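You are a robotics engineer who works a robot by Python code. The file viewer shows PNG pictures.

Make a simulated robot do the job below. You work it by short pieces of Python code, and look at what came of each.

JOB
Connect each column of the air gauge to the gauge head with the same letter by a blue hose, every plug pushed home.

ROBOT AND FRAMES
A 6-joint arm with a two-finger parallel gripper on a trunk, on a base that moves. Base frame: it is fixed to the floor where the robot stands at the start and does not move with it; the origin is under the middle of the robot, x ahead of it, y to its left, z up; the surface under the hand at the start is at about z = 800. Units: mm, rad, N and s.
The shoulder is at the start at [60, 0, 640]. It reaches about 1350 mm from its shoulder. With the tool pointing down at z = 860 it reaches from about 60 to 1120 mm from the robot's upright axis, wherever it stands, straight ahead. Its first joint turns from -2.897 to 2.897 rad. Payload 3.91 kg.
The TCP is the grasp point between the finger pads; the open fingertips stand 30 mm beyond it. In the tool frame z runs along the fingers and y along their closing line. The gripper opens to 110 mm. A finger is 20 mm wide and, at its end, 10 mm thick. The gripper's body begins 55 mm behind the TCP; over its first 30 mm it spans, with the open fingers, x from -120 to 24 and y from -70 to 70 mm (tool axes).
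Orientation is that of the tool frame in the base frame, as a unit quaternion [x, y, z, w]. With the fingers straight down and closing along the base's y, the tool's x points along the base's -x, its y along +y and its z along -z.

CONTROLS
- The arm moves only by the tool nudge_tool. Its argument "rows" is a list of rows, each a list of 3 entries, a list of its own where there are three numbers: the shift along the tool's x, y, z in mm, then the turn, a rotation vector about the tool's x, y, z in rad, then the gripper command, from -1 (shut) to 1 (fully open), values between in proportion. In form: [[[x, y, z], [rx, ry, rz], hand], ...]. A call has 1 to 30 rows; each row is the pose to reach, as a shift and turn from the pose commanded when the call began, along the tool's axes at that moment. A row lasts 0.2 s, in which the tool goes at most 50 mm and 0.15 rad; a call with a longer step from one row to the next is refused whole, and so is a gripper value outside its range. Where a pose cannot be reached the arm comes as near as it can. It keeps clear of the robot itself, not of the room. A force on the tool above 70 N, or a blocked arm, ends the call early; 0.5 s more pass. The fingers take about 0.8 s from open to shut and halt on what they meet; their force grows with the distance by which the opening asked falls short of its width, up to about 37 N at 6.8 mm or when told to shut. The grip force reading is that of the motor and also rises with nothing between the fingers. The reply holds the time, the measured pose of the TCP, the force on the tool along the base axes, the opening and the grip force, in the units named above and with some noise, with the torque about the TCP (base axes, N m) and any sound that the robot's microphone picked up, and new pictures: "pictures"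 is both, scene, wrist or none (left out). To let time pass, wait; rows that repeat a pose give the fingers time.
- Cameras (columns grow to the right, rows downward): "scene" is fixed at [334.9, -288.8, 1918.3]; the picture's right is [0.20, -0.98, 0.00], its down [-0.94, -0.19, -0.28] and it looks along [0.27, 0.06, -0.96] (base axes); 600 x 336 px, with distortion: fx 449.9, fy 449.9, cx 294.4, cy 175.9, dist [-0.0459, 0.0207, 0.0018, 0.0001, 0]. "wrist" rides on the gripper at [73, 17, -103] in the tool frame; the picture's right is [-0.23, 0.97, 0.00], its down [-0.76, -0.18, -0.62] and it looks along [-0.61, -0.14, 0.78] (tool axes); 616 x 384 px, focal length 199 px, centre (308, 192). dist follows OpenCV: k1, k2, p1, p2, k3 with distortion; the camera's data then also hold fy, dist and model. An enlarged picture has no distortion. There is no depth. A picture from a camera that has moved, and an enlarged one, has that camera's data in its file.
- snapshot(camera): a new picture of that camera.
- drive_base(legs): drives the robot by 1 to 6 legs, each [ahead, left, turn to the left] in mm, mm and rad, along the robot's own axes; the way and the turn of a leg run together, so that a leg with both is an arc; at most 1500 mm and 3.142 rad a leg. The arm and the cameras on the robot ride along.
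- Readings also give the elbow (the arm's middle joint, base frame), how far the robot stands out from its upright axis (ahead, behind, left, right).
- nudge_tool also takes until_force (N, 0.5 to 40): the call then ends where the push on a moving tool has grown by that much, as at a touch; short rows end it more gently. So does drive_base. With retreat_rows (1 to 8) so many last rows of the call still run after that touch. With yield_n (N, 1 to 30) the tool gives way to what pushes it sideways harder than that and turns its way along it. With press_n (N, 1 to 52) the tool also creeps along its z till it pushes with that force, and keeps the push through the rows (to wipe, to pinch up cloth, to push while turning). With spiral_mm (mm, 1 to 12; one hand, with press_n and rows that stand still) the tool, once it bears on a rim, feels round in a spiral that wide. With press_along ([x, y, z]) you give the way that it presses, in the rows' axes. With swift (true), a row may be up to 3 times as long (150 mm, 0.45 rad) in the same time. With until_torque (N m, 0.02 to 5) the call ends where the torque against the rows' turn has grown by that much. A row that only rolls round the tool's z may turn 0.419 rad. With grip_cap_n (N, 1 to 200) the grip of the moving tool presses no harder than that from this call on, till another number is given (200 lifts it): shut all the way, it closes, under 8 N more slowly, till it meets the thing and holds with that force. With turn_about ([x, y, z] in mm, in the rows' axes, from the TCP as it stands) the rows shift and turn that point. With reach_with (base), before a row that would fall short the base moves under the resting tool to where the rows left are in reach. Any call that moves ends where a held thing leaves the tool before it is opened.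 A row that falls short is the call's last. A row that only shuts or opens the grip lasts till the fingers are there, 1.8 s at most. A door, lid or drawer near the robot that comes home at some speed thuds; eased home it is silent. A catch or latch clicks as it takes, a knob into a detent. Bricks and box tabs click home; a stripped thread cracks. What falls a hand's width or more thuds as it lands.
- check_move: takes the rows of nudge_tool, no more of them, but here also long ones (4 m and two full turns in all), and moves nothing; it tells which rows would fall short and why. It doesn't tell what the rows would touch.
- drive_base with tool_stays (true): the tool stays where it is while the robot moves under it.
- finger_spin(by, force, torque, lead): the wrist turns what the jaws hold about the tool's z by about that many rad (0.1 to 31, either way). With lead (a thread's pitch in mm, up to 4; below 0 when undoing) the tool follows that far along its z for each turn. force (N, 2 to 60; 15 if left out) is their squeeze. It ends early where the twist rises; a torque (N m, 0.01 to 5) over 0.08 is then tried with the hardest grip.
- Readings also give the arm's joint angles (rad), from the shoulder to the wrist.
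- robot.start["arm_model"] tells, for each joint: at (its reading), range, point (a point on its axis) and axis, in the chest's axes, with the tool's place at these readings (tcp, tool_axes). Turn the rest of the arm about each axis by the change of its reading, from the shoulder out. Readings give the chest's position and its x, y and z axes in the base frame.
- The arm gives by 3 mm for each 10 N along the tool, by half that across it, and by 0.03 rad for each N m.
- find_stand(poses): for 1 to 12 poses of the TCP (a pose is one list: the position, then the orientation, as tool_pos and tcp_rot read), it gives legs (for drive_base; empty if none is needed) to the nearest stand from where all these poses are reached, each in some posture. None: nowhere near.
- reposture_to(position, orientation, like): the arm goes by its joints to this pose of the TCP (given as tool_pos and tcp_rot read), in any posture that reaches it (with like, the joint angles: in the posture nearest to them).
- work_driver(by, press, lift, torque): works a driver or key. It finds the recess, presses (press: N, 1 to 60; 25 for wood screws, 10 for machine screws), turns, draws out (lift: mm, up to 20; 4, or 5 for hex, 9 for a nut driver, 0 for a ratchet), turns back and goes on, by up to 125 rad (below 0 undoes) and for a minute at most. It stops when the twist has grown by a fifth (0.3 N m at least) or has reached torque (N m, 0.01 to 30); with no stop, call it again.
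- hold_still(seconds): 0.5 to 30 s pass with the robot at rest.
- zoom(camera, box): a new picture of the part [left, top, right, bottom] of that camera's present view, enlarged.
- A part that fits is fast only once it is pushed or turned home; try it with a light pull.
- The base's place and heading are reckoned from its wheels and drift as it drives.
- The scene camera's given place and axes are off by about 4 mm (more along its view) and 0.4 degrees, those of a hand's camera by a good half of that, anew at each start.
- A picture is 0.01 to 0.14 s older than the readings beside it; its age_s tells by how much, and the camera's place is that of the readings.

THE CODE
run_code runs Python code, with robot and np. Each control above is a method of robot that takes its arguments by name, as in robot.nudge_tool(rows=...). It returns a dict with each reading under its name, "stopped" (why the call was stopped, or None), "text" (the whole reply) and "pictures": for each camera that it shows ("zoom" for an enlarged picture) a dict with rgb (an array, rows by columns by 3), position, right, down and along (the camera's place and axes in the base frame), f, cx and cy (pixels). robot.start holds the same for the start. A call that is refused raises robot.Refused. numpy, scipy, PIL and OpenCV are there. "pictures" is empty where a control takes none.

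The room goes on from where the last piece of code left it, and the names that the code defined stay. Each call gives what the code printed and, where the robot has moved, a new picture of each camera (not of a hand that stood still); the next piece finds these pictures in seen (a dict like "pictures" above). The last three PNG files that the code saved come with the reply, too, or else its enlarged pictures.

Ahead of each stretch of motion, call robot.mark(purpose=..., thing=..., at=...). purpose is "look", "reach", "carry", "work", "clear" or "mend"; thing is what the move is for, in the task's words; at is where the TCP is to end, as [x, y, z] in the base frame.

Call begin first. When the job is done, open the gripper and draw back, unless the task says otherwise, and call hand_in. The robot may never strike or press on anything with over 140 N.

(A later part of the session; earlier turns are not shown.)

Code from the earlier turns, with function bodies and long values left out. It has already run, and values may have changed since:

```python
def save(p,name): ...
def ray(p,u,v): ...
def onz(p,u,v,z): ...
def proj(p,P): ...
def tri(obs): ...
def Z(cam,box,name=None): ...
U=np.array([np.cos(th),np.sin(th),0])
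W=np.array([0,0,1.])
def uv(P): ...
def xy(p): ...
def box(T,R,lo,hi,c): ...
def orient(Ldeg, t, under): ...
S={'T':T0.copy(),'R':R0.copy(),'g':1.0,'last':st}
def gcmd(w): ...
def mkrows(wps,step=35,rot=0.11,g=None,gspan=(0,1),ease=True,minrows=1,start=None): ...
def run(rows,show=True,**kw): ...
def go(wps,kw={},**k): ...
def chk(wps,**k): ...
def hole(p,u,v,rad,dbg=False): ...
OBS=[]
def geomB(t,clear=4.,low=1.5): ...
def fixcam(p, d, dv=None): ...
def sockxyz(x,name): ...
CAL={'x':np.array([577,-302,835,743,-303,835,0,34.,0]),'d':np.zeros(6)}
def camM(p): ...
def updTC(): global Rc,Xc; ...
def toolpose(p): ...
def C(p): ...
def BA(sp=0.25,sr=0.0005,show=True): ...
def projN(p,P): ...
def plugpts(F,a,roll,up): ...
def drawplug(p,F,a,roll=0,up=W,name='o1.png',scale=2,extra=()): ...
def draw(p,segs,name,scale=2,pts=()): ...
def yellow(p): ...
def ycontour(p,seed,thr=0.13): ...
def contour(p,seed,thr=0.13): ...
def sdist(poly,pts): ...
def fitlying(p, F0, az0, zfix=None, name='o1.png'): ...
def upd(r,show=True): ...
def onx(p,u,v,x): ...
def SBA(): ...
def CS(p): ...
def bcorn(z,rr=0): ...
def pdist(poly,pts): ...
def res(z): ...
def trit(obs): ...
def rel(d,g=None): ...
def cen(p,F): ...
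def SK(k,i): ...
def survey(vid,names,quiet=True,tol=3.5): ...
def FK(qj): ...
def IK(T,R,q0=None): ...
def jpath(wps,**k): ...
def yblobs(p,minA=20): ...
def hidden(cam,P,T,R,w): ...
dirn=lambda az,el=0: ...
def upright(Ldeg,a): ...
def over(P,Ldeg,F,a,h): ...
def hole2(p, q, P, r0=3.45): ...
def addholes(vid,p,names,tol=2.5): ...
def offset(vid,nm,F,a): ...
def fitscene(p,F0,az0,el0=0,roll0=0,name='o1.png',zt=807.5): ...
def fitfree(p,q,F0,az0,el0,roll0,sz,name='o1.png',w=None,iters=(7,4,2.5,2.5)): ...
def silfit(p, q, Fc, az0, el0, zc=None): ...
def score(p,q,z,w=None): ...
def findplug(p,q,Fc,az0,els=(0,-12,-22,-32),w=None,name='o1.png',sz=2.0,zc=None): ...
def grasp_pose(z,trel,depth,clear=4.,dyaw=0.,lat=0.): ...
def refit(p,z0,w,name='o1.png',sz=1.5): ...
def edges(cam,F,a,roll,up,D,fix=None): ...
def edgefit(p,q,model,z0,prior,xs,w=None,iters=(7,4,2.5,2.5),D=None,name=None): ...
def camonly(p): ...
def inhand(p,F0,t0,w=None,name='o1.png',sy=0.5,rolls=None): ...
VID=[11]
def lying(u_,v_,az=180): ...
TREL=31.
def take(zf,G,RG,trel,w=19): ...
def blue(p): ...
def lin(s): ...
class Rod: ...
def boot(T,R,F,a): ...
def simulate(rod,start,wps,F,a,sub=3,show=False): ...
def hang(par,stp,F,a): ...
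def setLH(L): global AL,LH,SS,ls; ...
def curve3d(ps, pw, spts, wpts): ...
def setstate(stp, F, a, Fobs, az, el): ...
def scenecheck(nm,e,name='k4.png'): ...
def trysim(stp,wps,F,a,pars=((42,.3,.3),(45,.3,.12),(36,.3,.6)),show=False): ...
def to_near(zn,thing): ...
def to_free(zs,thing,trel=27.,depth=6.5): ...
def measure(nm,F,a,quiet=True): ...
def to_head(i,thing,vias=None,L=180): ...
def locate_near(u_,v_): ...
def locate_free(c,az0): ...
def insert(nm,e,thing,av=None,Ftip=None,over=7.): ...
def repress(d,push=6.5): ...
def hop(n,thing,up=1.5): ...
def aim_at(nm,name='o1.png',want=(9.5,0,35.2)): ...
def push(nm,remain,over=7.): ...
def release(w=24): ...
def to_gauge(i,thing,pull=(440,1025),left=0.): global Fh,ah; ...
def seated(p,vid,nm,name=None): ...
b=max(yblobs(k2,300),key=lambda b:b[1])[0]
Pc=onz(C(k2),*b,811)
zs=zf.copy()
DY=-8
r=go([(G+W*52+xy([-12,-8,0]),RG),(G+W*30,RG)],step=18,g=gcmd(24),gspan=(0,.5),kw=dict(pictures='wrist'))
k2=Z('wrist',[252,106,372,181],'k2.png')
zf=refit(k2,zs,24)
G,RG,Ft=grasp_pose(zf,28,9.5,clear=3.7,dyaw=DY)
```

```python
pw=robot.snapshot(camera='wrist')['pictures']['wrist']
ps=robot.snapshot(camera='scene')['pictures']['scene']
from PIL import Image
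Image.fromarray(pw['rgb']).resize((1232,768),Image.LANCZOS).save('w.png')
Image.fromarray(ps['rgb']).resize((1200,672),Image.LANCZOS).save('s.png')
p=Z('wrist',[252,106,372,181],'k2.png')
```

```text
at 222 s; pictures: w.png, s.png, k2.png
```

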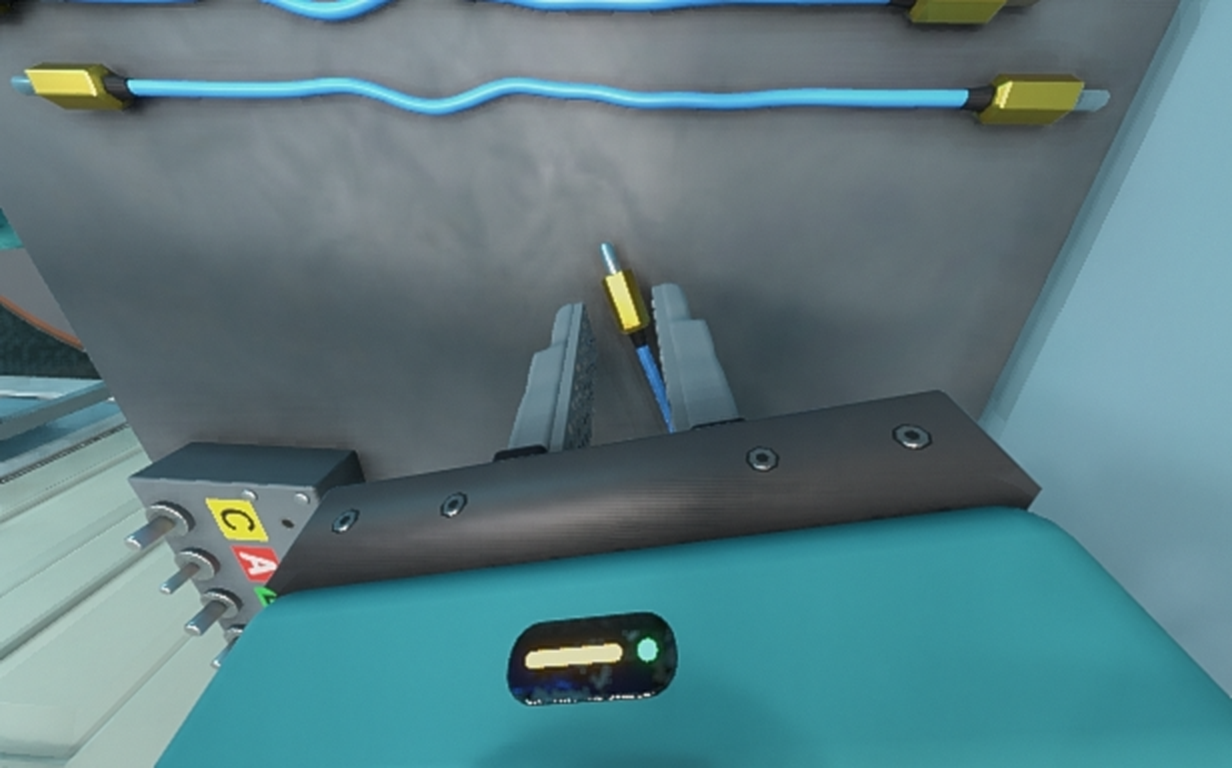

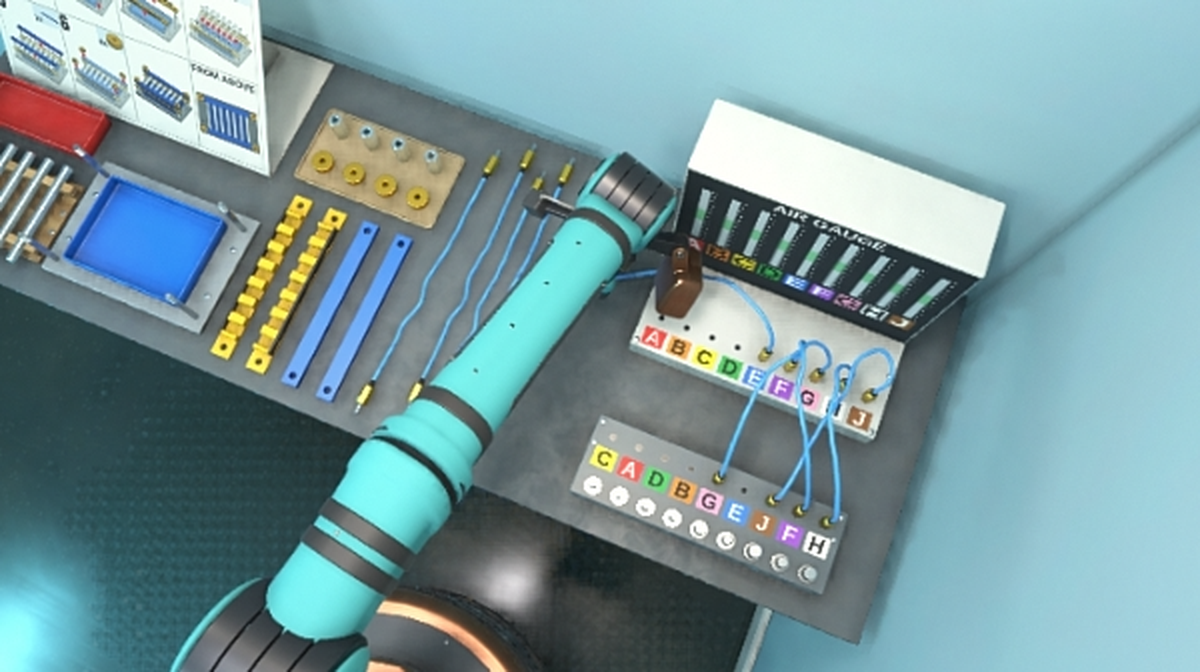

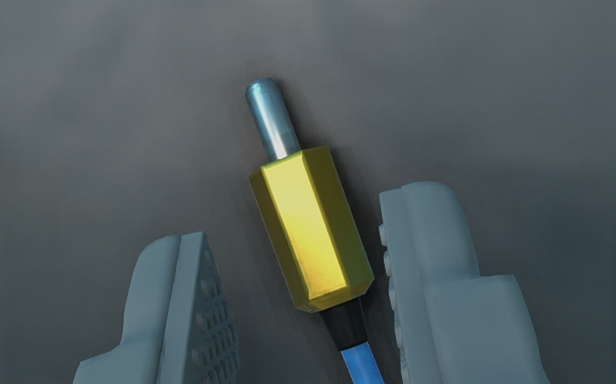

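```python
G,RG,Ft=grasp_pose(zf,28,8.8,clear=3.7,dyaw=-8)
print(uv(G),uv(G-S['T']),'tips',[uv(G+RG@[x,0,30])[2].round(1) for x in(-10,10)],'housing',uv(G+RG@[-125,0,-53]))
robot.mark(purpose='mend',thing='free plug of hose E',at=G.tolist())
res_=take(zf,G,RG,28,w=None)
print(S['last']['grip_width'],S['last']['wrist_force'])
```

```text
[753.4 -55.1 832.6] [  0.6  -1.7 -32.4] tips [np.float64(801.1), np.float64(805.4)] housing [ 789.3 -183.7  857.2]
t 223.4 uv [755.8 -54.4 834.1] (rd [-0.6  0.3  1.6] ) F [0.7 0.1 1. ] w 24.0 gf 0.0 J [0.349, 0.246, 0.0, 1.716, 0.208, 1.276, 1.07] stop None
face [747.  -36.9 806.3] az/el/roll [113.6 -13.8  -4.4] res 0.25 137
 before closing: F [12.7 -3.7 31.4] trel 26.5 clear 3.5 depth 8.9
NOT CLOSED
24.0 [0.7, 0.0, 1.0]
at 223 s; pictures: scene, wrist, o2.png
```

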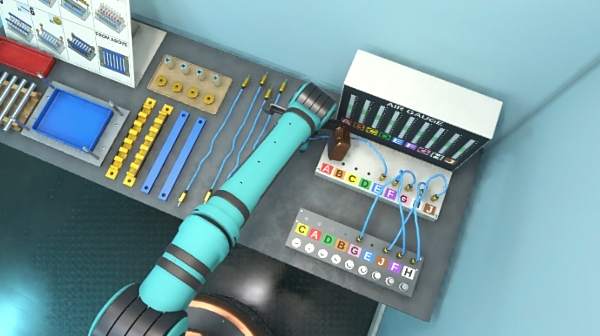

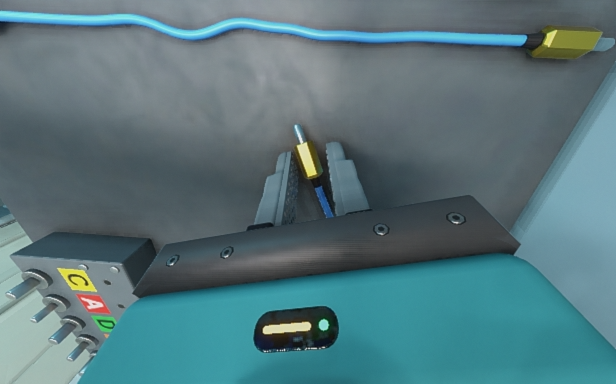

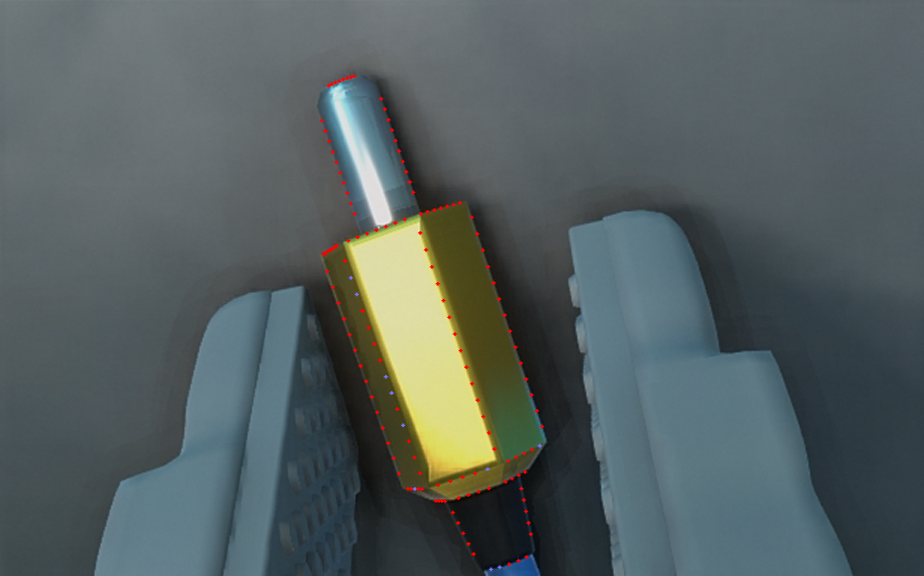

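```python
adj=S['R']@np.array([0,-1.6,0])
r=run([rel(adj,-1)],pictures='wrist')
p=Z('wrist',[252,114,372,189]); res_=inhand(p,np.array([12.7,0,31.4]),26.5)
```

```text
t 224.2 uv [753.7 -55.4 833.8] (rd [0.4 0.3 0.6] ) F [0.3 1.  0.3] w 13.8 gf 36.3 J [0.351, 0.244, 0.0, 1.717, 0.208, 1.274, 1.068] stop None
F [13.85 -0.03 31.37] pitch/yaw/roll [26.08 -0.25 -1.3 ] clear 4.1 depth 9.3 tip [26.43 -0.09 37.52] spread [0.02 0.   0.03] res 0.16 109
at 224 s; pictures: scene, wrist, o1.png
```

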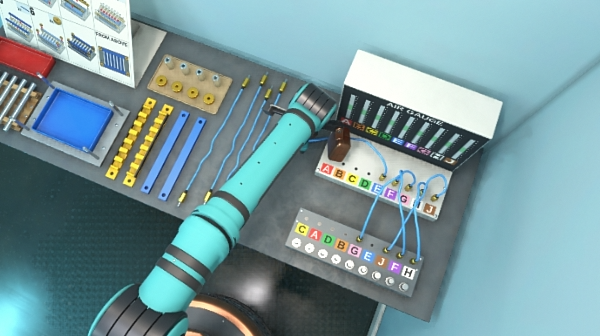

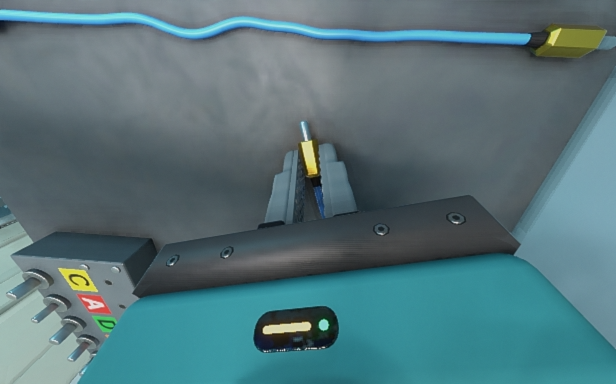

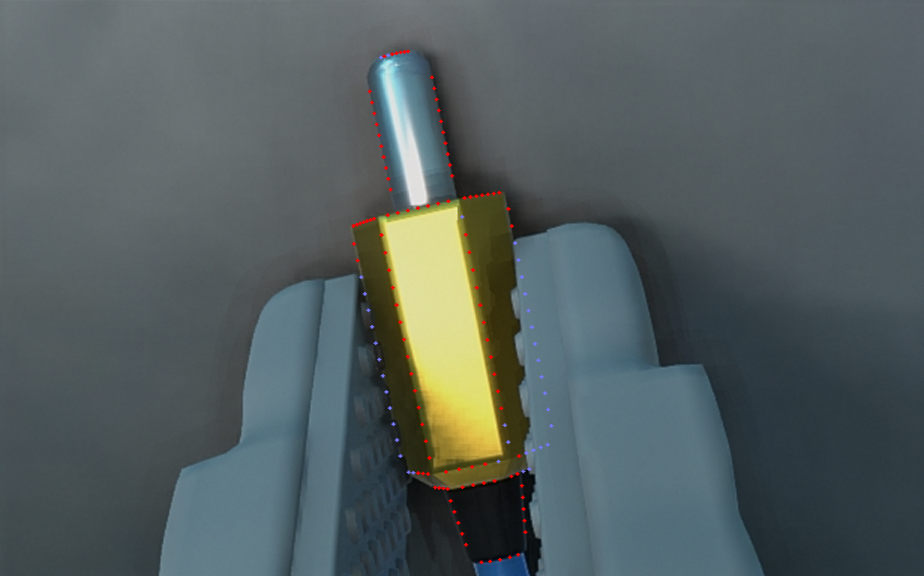

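```python
Fh,ah,zh=res_; Th,Rh=over(SK('h',5),180,Fh,ah,10.5)
thing='free plug of hose E to head E'
to_head(5,thing,vias=[(xy([620,-150,940]),orient(140,28,True)),(xy([548,-285,962]),orient(172,57,True)),(Th+xy([-2,2,45]),Rh)])
print(S['last']['stopped'],S['last']['grip_width'])
if not S['last']['stopped']:
    F2,a2_,e,av=measure(('h',5),Fh,ah); scenecheck(('h',5),e)
```

```text
n 23 min [ 0.35 -0.29  1.67 -0.3   0.44 -1.93] max [1.04 0.25 2.25 1.5  1.34 1.08] maxstep [0.09 0.06 0.06 0.36 0.12 0.44]
t 229.3 uv [ 554. -339.  886.] (rd [-1.5  0.5  0.5] ) F [ 0.4 -0.1 -0.9] w 13.8 gf 36.6 J [1.045, -0.11, 0.0, 2.255, 1.511, 0.745, -1.95] stop None
  rows 23 err [0.3 0.3 0.2] mrad [-5.3 -6.1  0.8]
[]
None 13.8
dv [-0.45 -0.59 -0.24] [('h', 1), ('h', 3)]
F [14.14 -0.07 31.32] pitch/yaw/roll [25.84  0.1   0.32] clear 4.3 depth 9.3 tip [26.74 -0.05 37.42] spread [0.   0.   0.01] res 0.24 112
 tip moved in hand [ 0.3  0.  -0.1]
 old:tip-socket uv [ 0.09 -0.54 10.56] in L,y [-0.09 -0.55] axis [  0.35  -0.32 -57.3 ]
 new:tip-socket uv [-0.13 -0.5  10.33] in L,y [ 0.13 -0.51] axis [  0.11   0.03 -57.3 ]
at 229 s; pictures: scene, wrist, o1.png, k4.png
```

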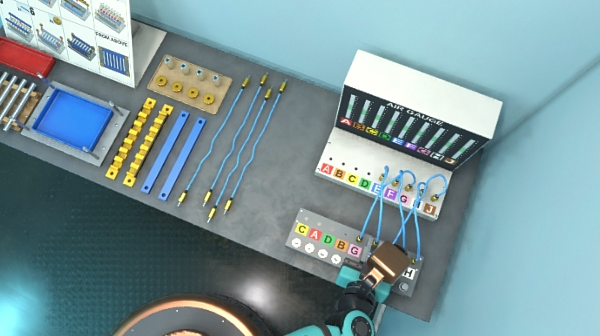

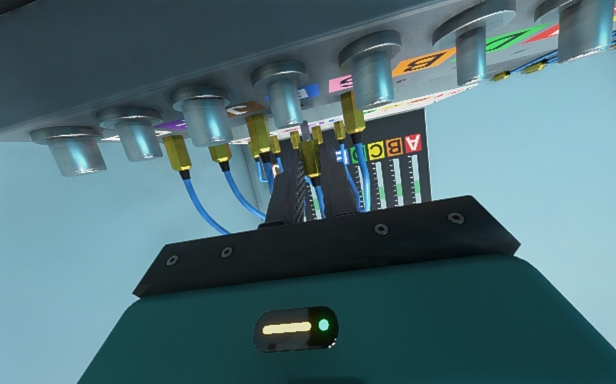

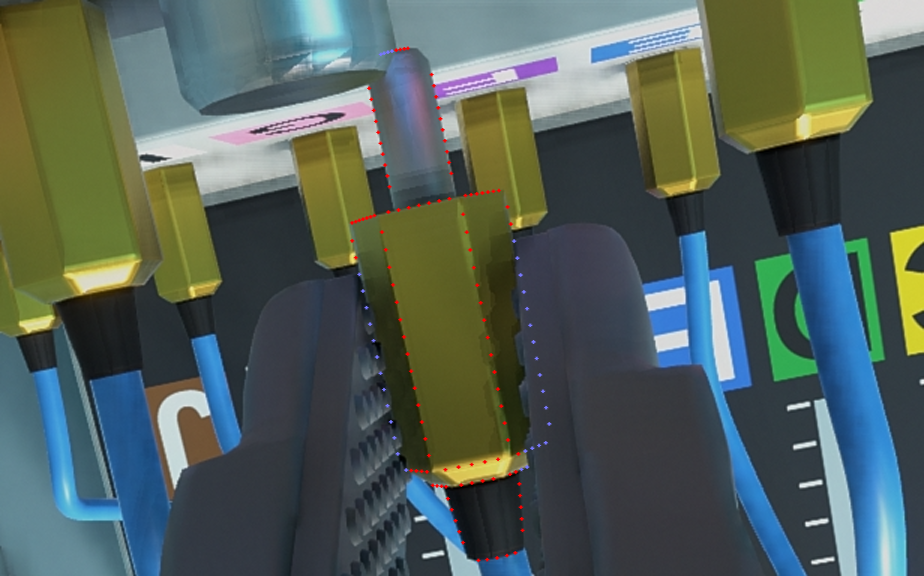

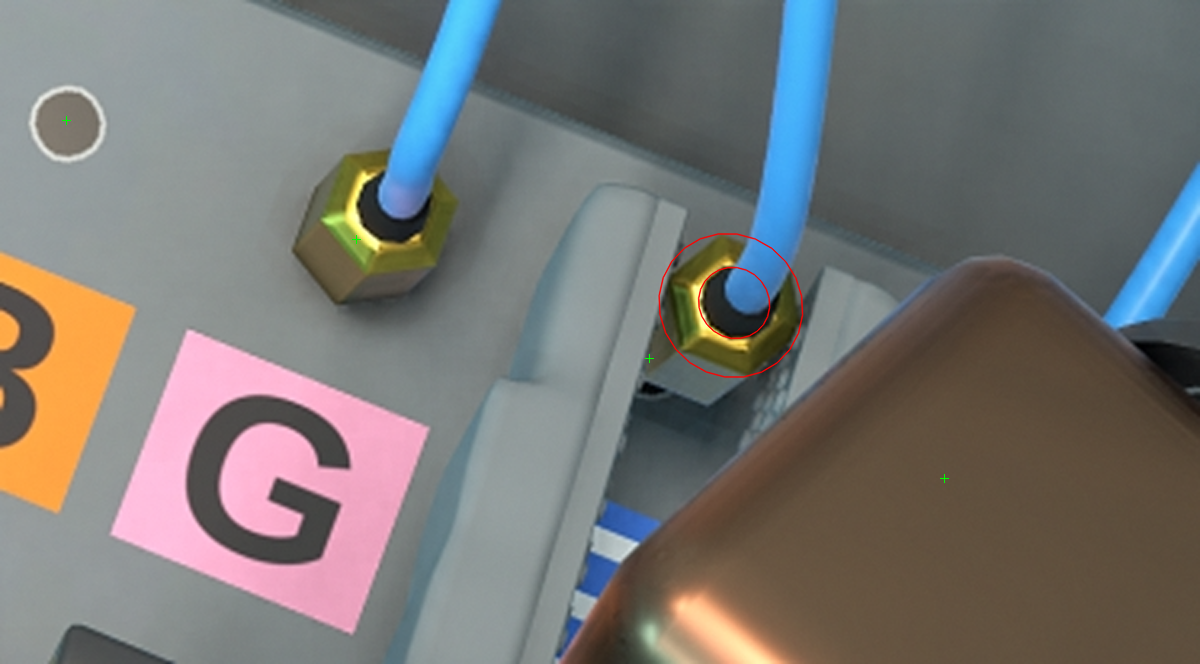

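```python
vid=VID[0]-1
q=C(S['w'])
for nm,nme in ((('h',6),'c1.png'),(('h',4),'c2.png'),(('h',7),'c3.png')):
    c=proj(q,sockxyz(CAL['x'],nm)+W*12)
    p=Z('wrist',[c[0]-48,c[1]-30,c[0]+48,c[1]+30]); seated(p,vid,nm,name=nme)
```

```text
('h', 6) face above plate -0.29 (score 0.72) | next 0.46 (0.44)
('h', 4) face above plate -0.12 (score 0.62) | next 1.95 (0.43)
('h', 7) face above plate -0.17 (score 0.48) | next 1.88 (0.32)
at 229 s; pictures: c1.png, c2.png, c3.png
```

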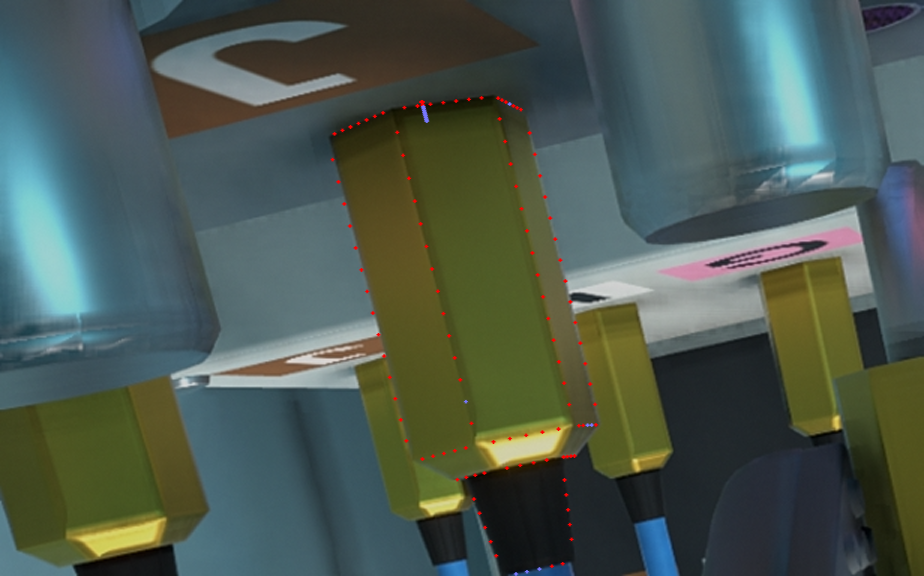

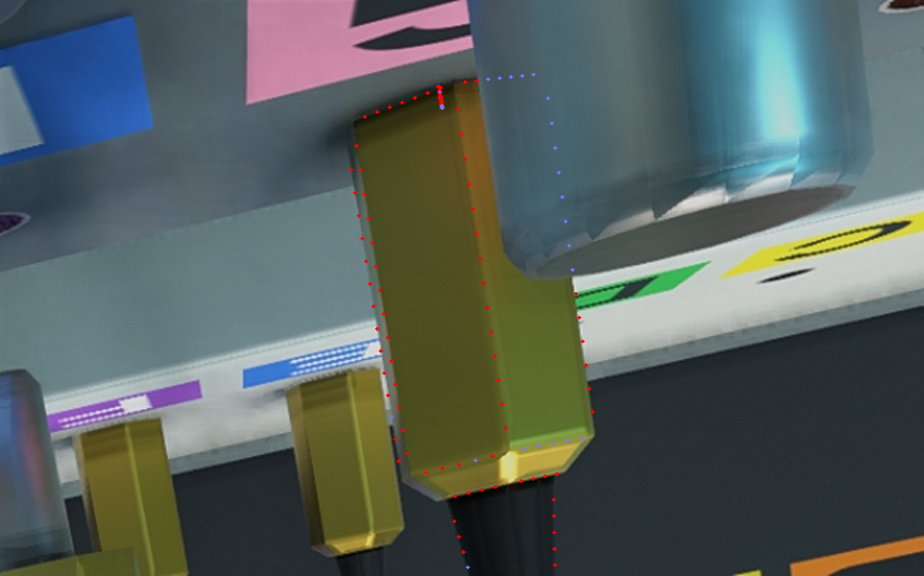

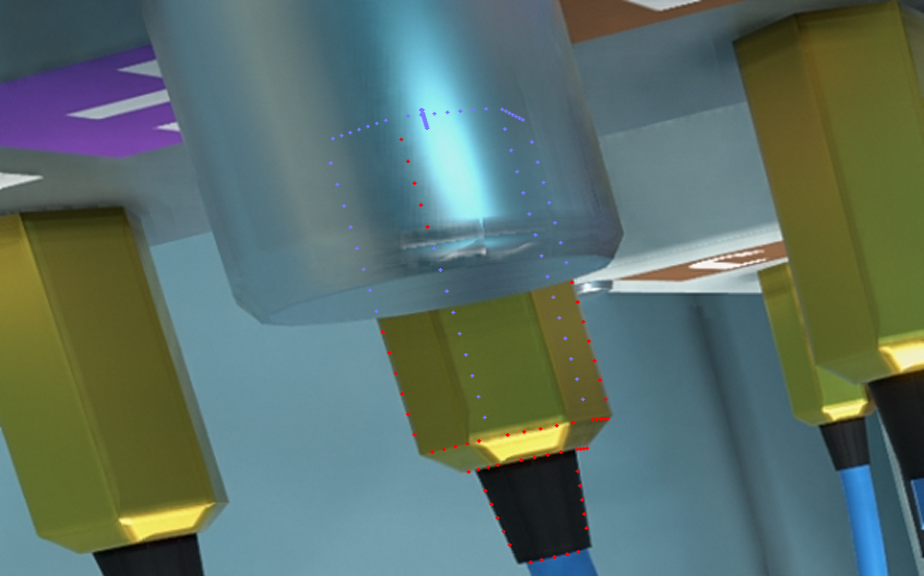

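```python
ok=insert(('h',5),e-0.5*U,thing,av,F2+14*a2_); print(ok)
zn=locate_near(523,27); print(uv(zn[:3]),np.degrees(zn[3:]))
```

```text
t 230.9 uv [ 554.5 -338.6  872.3] (rd [-2.1  0.6 -1.5] ) F [-0.6  3.4  2.9] w 13.8 gf 36.7 J [1.047, -0.094, 0.0, 2.269, 1.543, 0.75, -1.991] stop None
 entered by 3.4
t 232.2 uv [ 554.1 -338.   860.7] (rd [-1.7 -1.1  0.7] ) F [-0.3 -1.  19.1] w 13.8 gf 36.7 J [1.045, -0.086, 0.0, 2.288, 1.592, 0.747, -2.049] stop None
 left -1.0 snap True ['heard: snap']
t 233.0 uv [ 553.8 -338.   861.4] (rd [-0.6 -0.4 -0.9] ) F [-3.6 -2.3 -3.4] w 13.8 gf 36.6 J [1.042, -0.087, 0.0, 2.281, 1.56, 0.738, -2.019] stop None
 pull 3.4 N, rose 0.7 []
True
  cand 0.552 0.34 [523.2  27.  807.4] [179.9  -0.5   0.9]
  cand 0.444 0.25 [523.2  27.  807.4] [179.9  -0.5  32. ]
  cand 0.444 0.26 [523.2  27.  807.4] [179.9  -0.6 -28. ]
face [523.2  27.1 807.3] az/el/roll [179.9  -0.5   0.9] res 0.33 144
[523.2  27.1 807.3] [179.9  -0.5   0.9]
at 233 s; pictures: scene, wrist, k5.png
```

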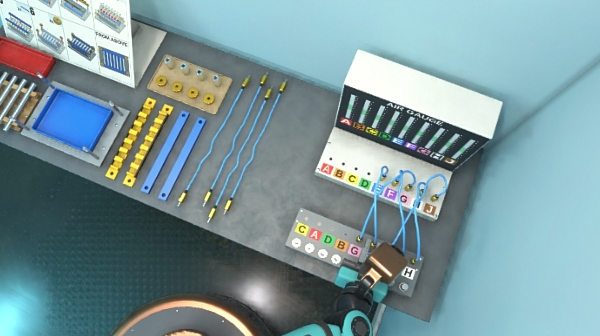

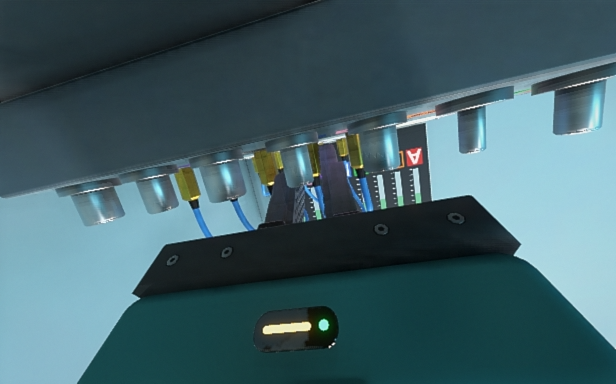

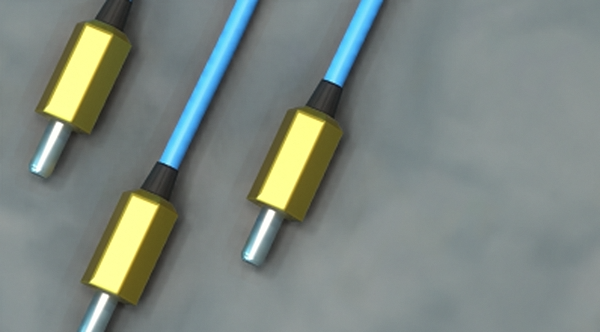

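```python
zf=to_near(zn,'near plug of the hose for D')
```

```text
t 237.8 uv [548.6  28.1 859.9] (rd [ 1.1  0.4 -0.3] ) F [-0.1  0.8  1.1] w 22.8 gf 0.1 J [0.166, 0.056, 0.0, 1.957, 0.012, 1.672, 0.028] stop None
  rows 19 err [-2.1  1.1  2.2] mrad [-5.6  5.2  1.1]
face [522.5  27.6 807.4] az/el/roll [180.1  -0.2  -3.2] res 0.29 142
at 238 s; pictures: scene, wrist, k2.png
```

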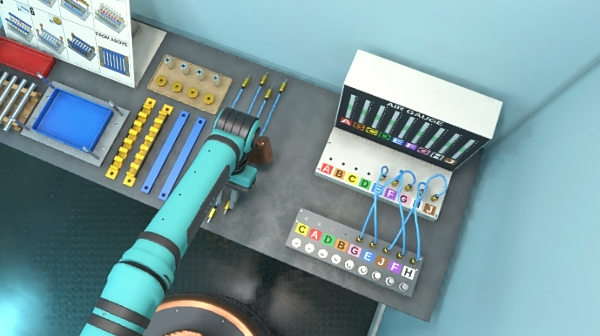

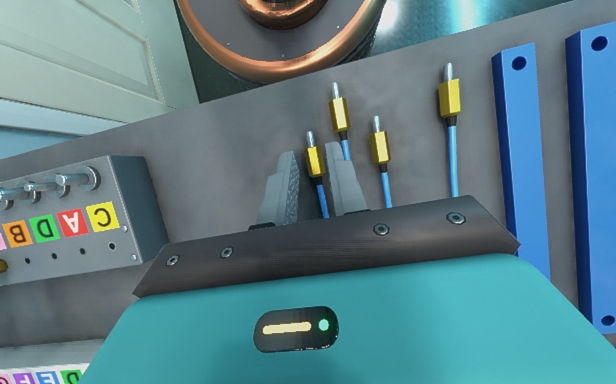

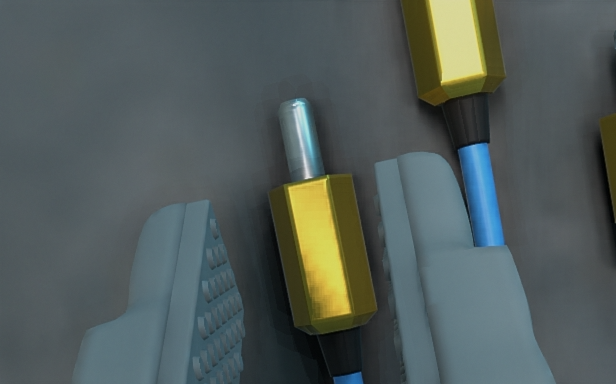

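```python
G,RG,Ft=grasp_pose(np.r_[zf[:4],0,0],TREL,5,clear=3.7); print(uv(G),'tips',[uv(G+RG@[x,0,30])[2].round(1) for x in(-10,10)],'housing',uv(G+RG@[-125,0,-53]))
res_=take(zf,G,RG,TREL,w=None)
```

```text
[550.2  27.7 833.3] tips [np.float64(802.4), np.float64(812.7)] housing [684.6  28.  814.3]
t 239.4 uv [551.3  28.  831.3] (rd [-0.5  0.1  0.8] ) F [ 0.7  0.6 -0.1] w 22.8 gf 0.0 J [0.169, 0.075, 0.0, 1.988, 0.021, 1.618, 0.019] stop None
face [523.6  27.2 806.7] az/el/roll [180.1  -0.1  -3.2] res 0.32 147
 before closing: F [11.  -1.  35.4] trel 31.1 clear 3.6 depth 6.3
t 239.9 uv [551.2  27.5 831.4] (rd [-0.5  0.1  0.7] ) F [-0.7  0.3  0.4] w 13.5 gf 37.1 J [0.169, 0.077, 0.0, 1.986, 0.021, 1.618, 0.019] stop None
F [11.01 -0.11 35.03] pitch/yaw/roll [31.02  0.35  2.31] clear 3.5 depth 6.5 tip [23.01 -0.02 42.25] spread [0.03 0.01 0.05] res 0.2 104
at 240 s; pictures: scene, wrist, o2.png, o1.png
```

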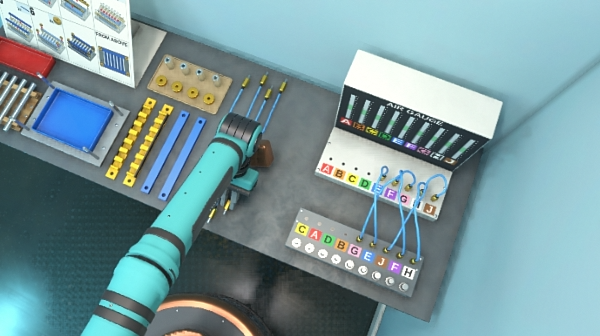

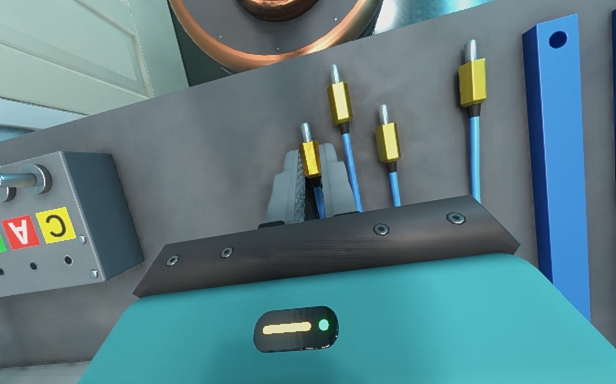

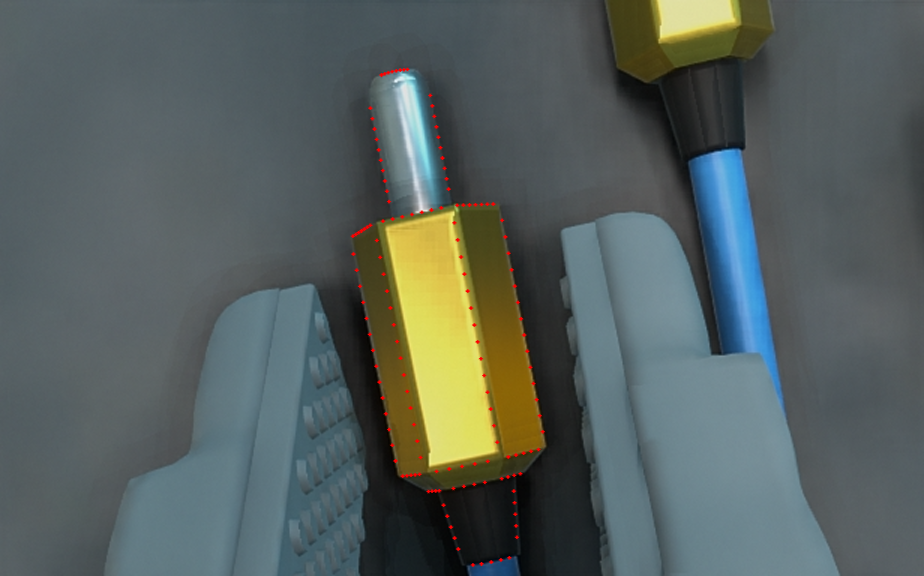

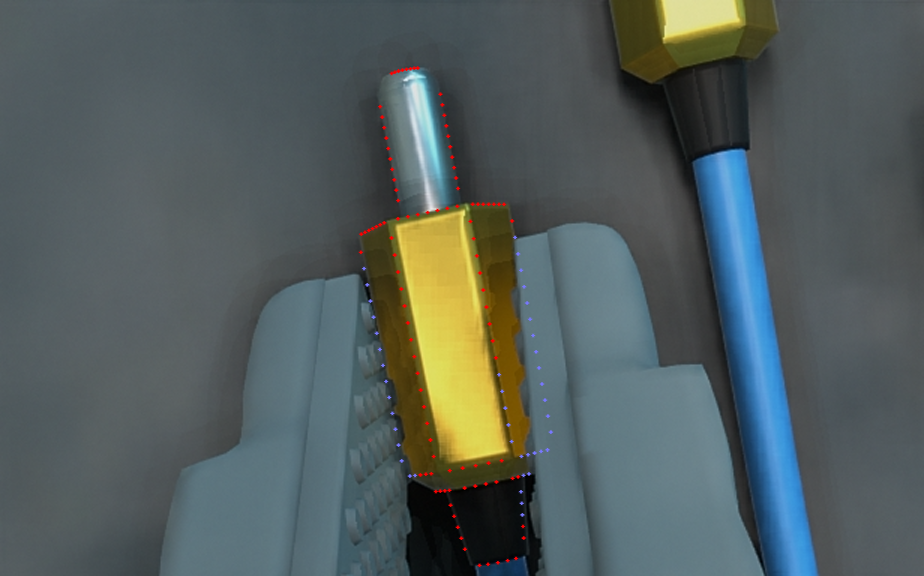

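```python
Fh,ah,zh=res_; thing='plug of hose D to column D'
to_gauge(3,thing,pull=(440,1025),left=0)
print(S['last']['stopped'],S['last']['grip_width'])
if not S['last']['stopped']:
    F2,a2_,e,av=measure(('g',3),Fh,ah); scenecheck(('g',3),e)
```

```text
model [709.   5. 807. 101. -18.]
rows 32
t 244.0 uv [ 588.2 -171.8  948.9] (rd [ 0.2 -0.3  0.9] ) F [ 0.1 -0.1 -0.8] w 13.5 gf 37.2 J [0.613, -0.11, 0.0, 1.922, 0.251, 1.175, -1.052] stop None
  rows 18 err [-1.8 -1.   0.9] mrad [-0.2 -2.2 -4.1]
n 15 min [ 0.44 -0.1   1.93 -1.41  0.45 -1.02] max [0.61 0.04 2.07 0.35 1.14 1.69] maxstep [0.03 0.02 0.02 0.29 0.1  0.31]
t 248.1 uv [ 728.3 -252.2  884.7] (rd [-1.3  0.5 -0.5] ) F [ 0.9 -0.5 -0.7] w 13.5 gf 36.9 J [0.44, 0.031, 0.0, 2.072, -1.403, 0.476, 1.689] stop None
  rows 15 err [ 4.3  0.9 -1.5] mrad [4.6 0.9 4. ]
[]
None 13.5
dv [-0.3   0.52  0.39] [('g', 1), ('g', 2), ('g', 3)]
F [11.24 -0.09 34.92] pitch/yaw/roll [30.83 -0.09  0.78] clear 3.6 depth 6.7 tip [23.26 -0.11 42.1 ] spread [0.   0.   0.01] res 0.23 106
 tip moved in hand [ 0.2 -0.1 -0.1]
 old:tip-socket uv [4.04 1.7  8.31] in L,y [-1.6   4.05] axis [ -0.05   0.25 -57.3 ]
 new:tip-socket uv [3.8  1.82 8.17] in L,y [-1.35  3.96] axis [ -0.5    0.08 -57.3 ]
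at 248 s; pictures: scene, wrist, o1.png, k4.png
```

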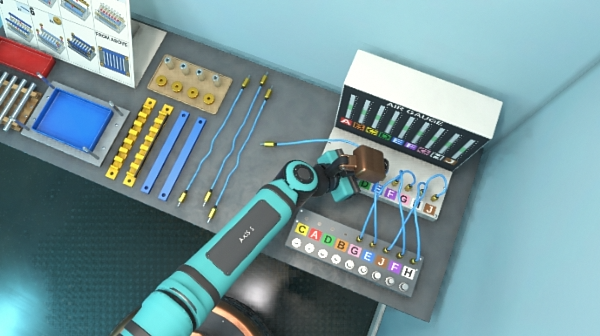

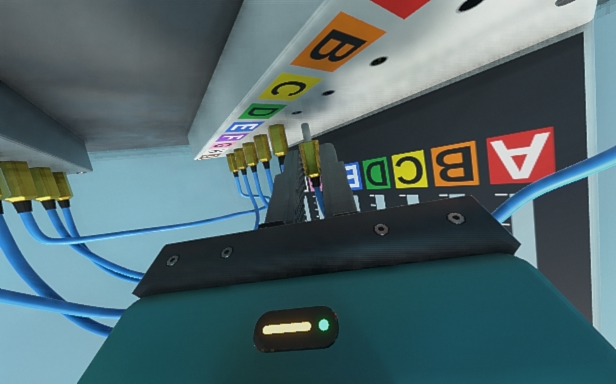

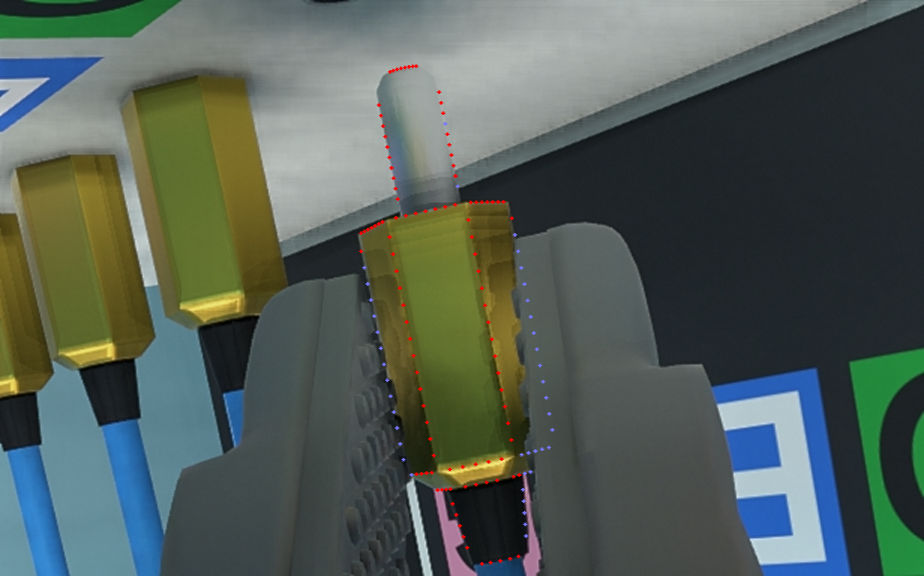

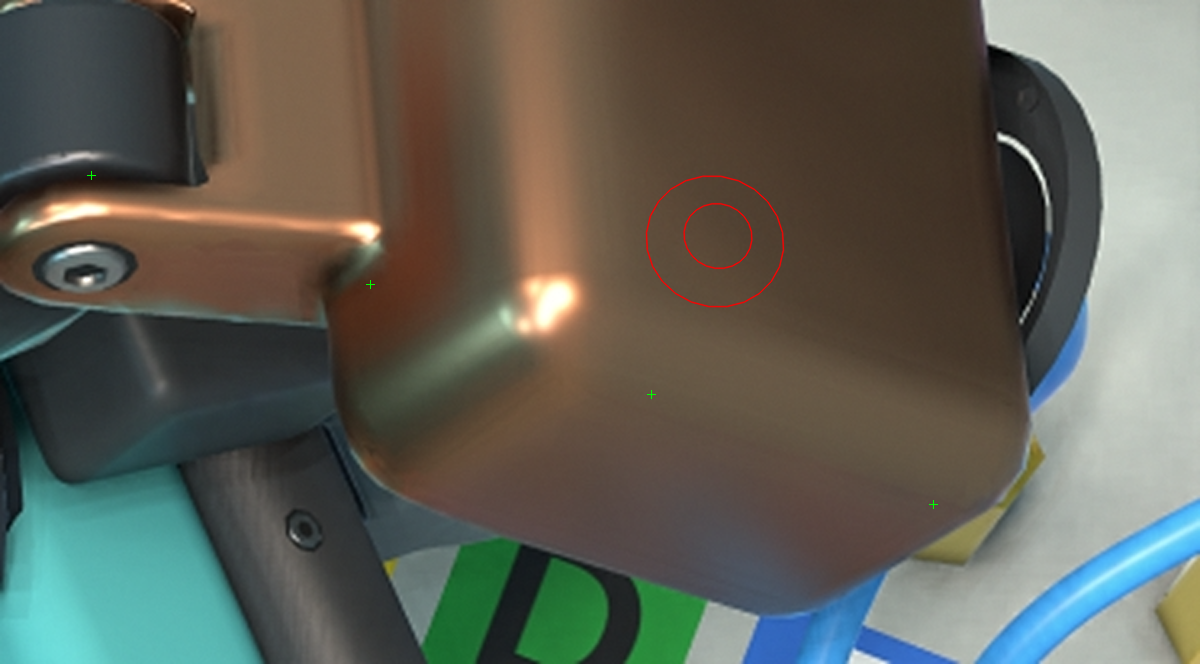

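```python
r=robot.snapshot(camera='wrist'); print(r.keys()); print(r['text'][:900])
```

```text
dict_keys(['stopped', 'text', 'taken', 'pictures'])
taken
at 248 s; pictures: none, as the robot has not moved
```

```python
ok=insert(('g',3),e,thing,av,F2+14*a2_); print(ok)
zs=locate_free((268,145),102)
```

```text
t 249.6 uv [ 723.2 -253.8  872.9] (rd [-0.5  1.1  1.3] ) F [1.3 1.2 1.6] w 13.5 gf 36.8 J [0.445, 0.035, 0.0, 2.091, -1.456, 0.468, 1.745] stop None
 entered by 3.7
t 250.9 uv [ 724.7 -252.4  861.1] (rd [-2.1  0.1  1.5] ) F [ 1.8 -0.7 13.6] w 13.5 gf 37.4 J [0.443, 0.045, 0.0, 2.108, -1.534, 0.468, 1.829] stop None
 left -1.5 snap True ['heard: snap']
t 251.7 uv [ 724.2 -253.4  862.3] (rd [-1.   0.8  0.7] ) F [-3.7  1.  -3.2] w 13.5 gf 36.8 J [0.445, 0.044, 0.0, 2.101, -1.487, 0.468, 1.78] stop None
 pull 3.2 N, rose 1.2 []
True
  cand 0.526 0.35 [731.5  11.1 782.7] [111.  -13.8  48.6]
  cand 0.520 0.44 [723.4   5.6 809.3] [109.9 -17.2 -11.3]
  cand 0.520 0.44 [723.5   5.6 809.2] [109.9 -17.1 -11.3]
face [731.5  11.1 782.8] az/el/roll [111.  -13.8  48.7] res 0.33 145
FREE [723.8   5.9 807.9] [109.9 -17.   48.8]
at 252 s; pictures: scene, wrist, k1.png
```

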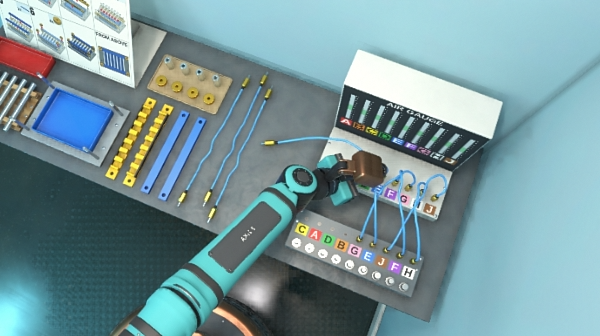

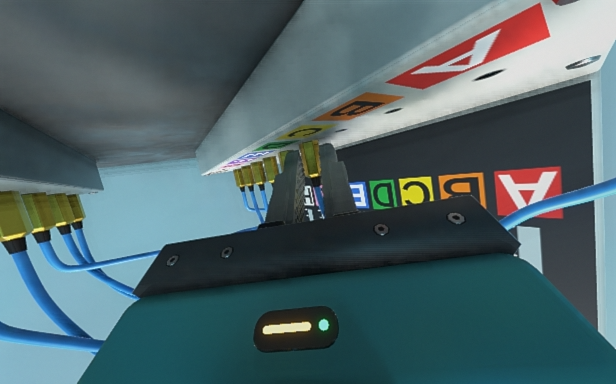

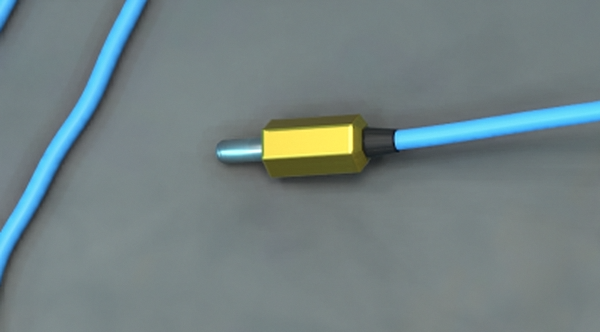

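```python
zs[5]-=np.radians(60)
k2=to_free(zs,'free plug of hose D',trel=28,depth=8.5)
zf=refit(k2,zs,22.5)
```

```text
G [730.2 -11.7 837.3] housing [ 775.5 -136.5  865.5] tips [np.float64(806.0), np.float64(809.8)]
n 15 min [ 0.23 -0.07  1.72 -1.5   0.48  1.08] max [0.44 0.19 2.13 0.18 1.31 1.79] maxstep [0.03 0.05 0.06 0.24 0.1  0.19]
t 255.7 uv [728.6  -8.9 870.9] (rd [-0.6 -0.6 -2.2] ) F [ 0.6 -0.2  0.9] w 22.4 gf 0.0 J [0.279, 0.176, 0.0, 1.738, 0.182, 1.306, 1.08] stop None
  rows 15 err [-1.6  2.7  3.5] mrad [-1.4 -2.6  3.7]
face [724.8   7.1 807.7] az/el/roll [110.4 -17.1 -12.1] res 0.36 145
at 256 s; pictures: scene, wrist, k2.png, o1.png
```

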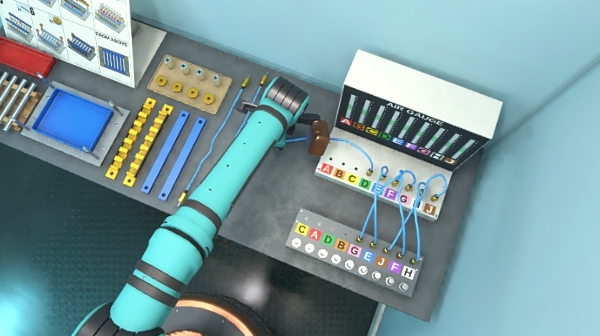

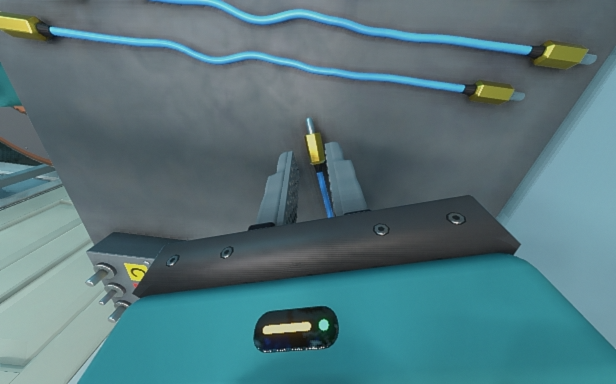

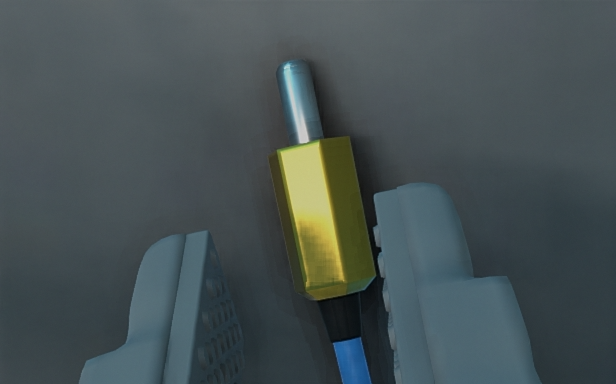

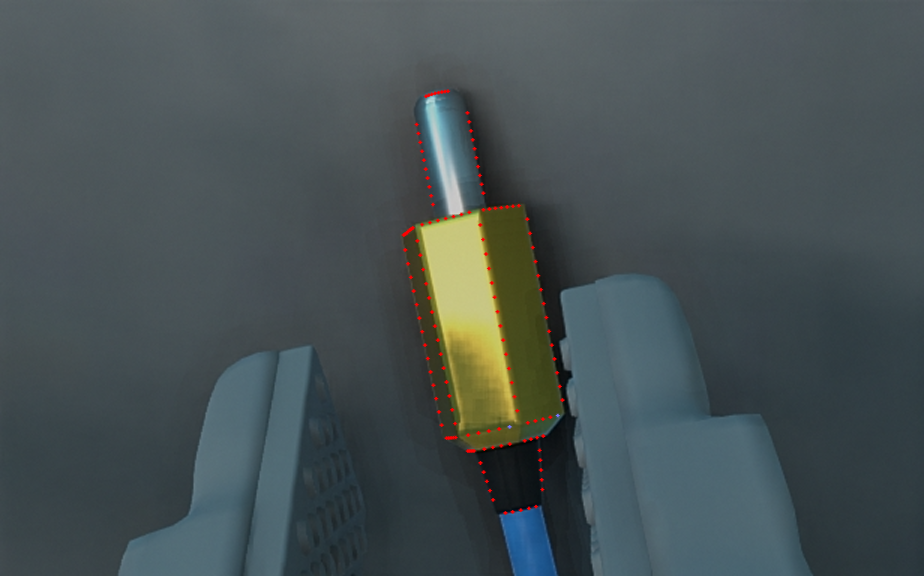

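```python
p=Z('scene',[290,110,380,180]); q=CS(p); segs=[]
for dy,col in ((0,(255,0,0)),(-7,(0,255,0)),(7,(255,255,0))):
    G,RG,Ft=grasp_pose(zf,28,8.5,clear=3.7,dyaw=dy)
    a,b=G+RG@[-125,-18,-53],G+RG@[-125,18,-53]; segs.append((a,b,col)); print(dy,uv(a),uv(b))
a,b=S['T']+S['R']@[-125,-18,-53],S['T']+S['R']@[-125,18,-53]; segs.append((a,b,(255,0,255)))
ax=dirn(zf[3],zf[4]); segs.append((zf[:3],zf[:3]-150*ax,(255,255,255)))
draw(q,segs,'k4.png',scale=2,pts=[(SK('g',i),(0,255,0)) for i in range(4)])
print(uv(zf[:3]-150*ax))
```

```text
0 [ 760.7 -141.2  865.7] [ 794.5 -128.6  865.7]
-7 [ 744.  -144.   865.7] [ 779.  -135.6  865.7]
7 [ 777.1 -136.4  865.7] [ 809.  -119.8  865.7]
[ 774.8 -127.3  851.8]
at 256 s; pictures: k4.png
```

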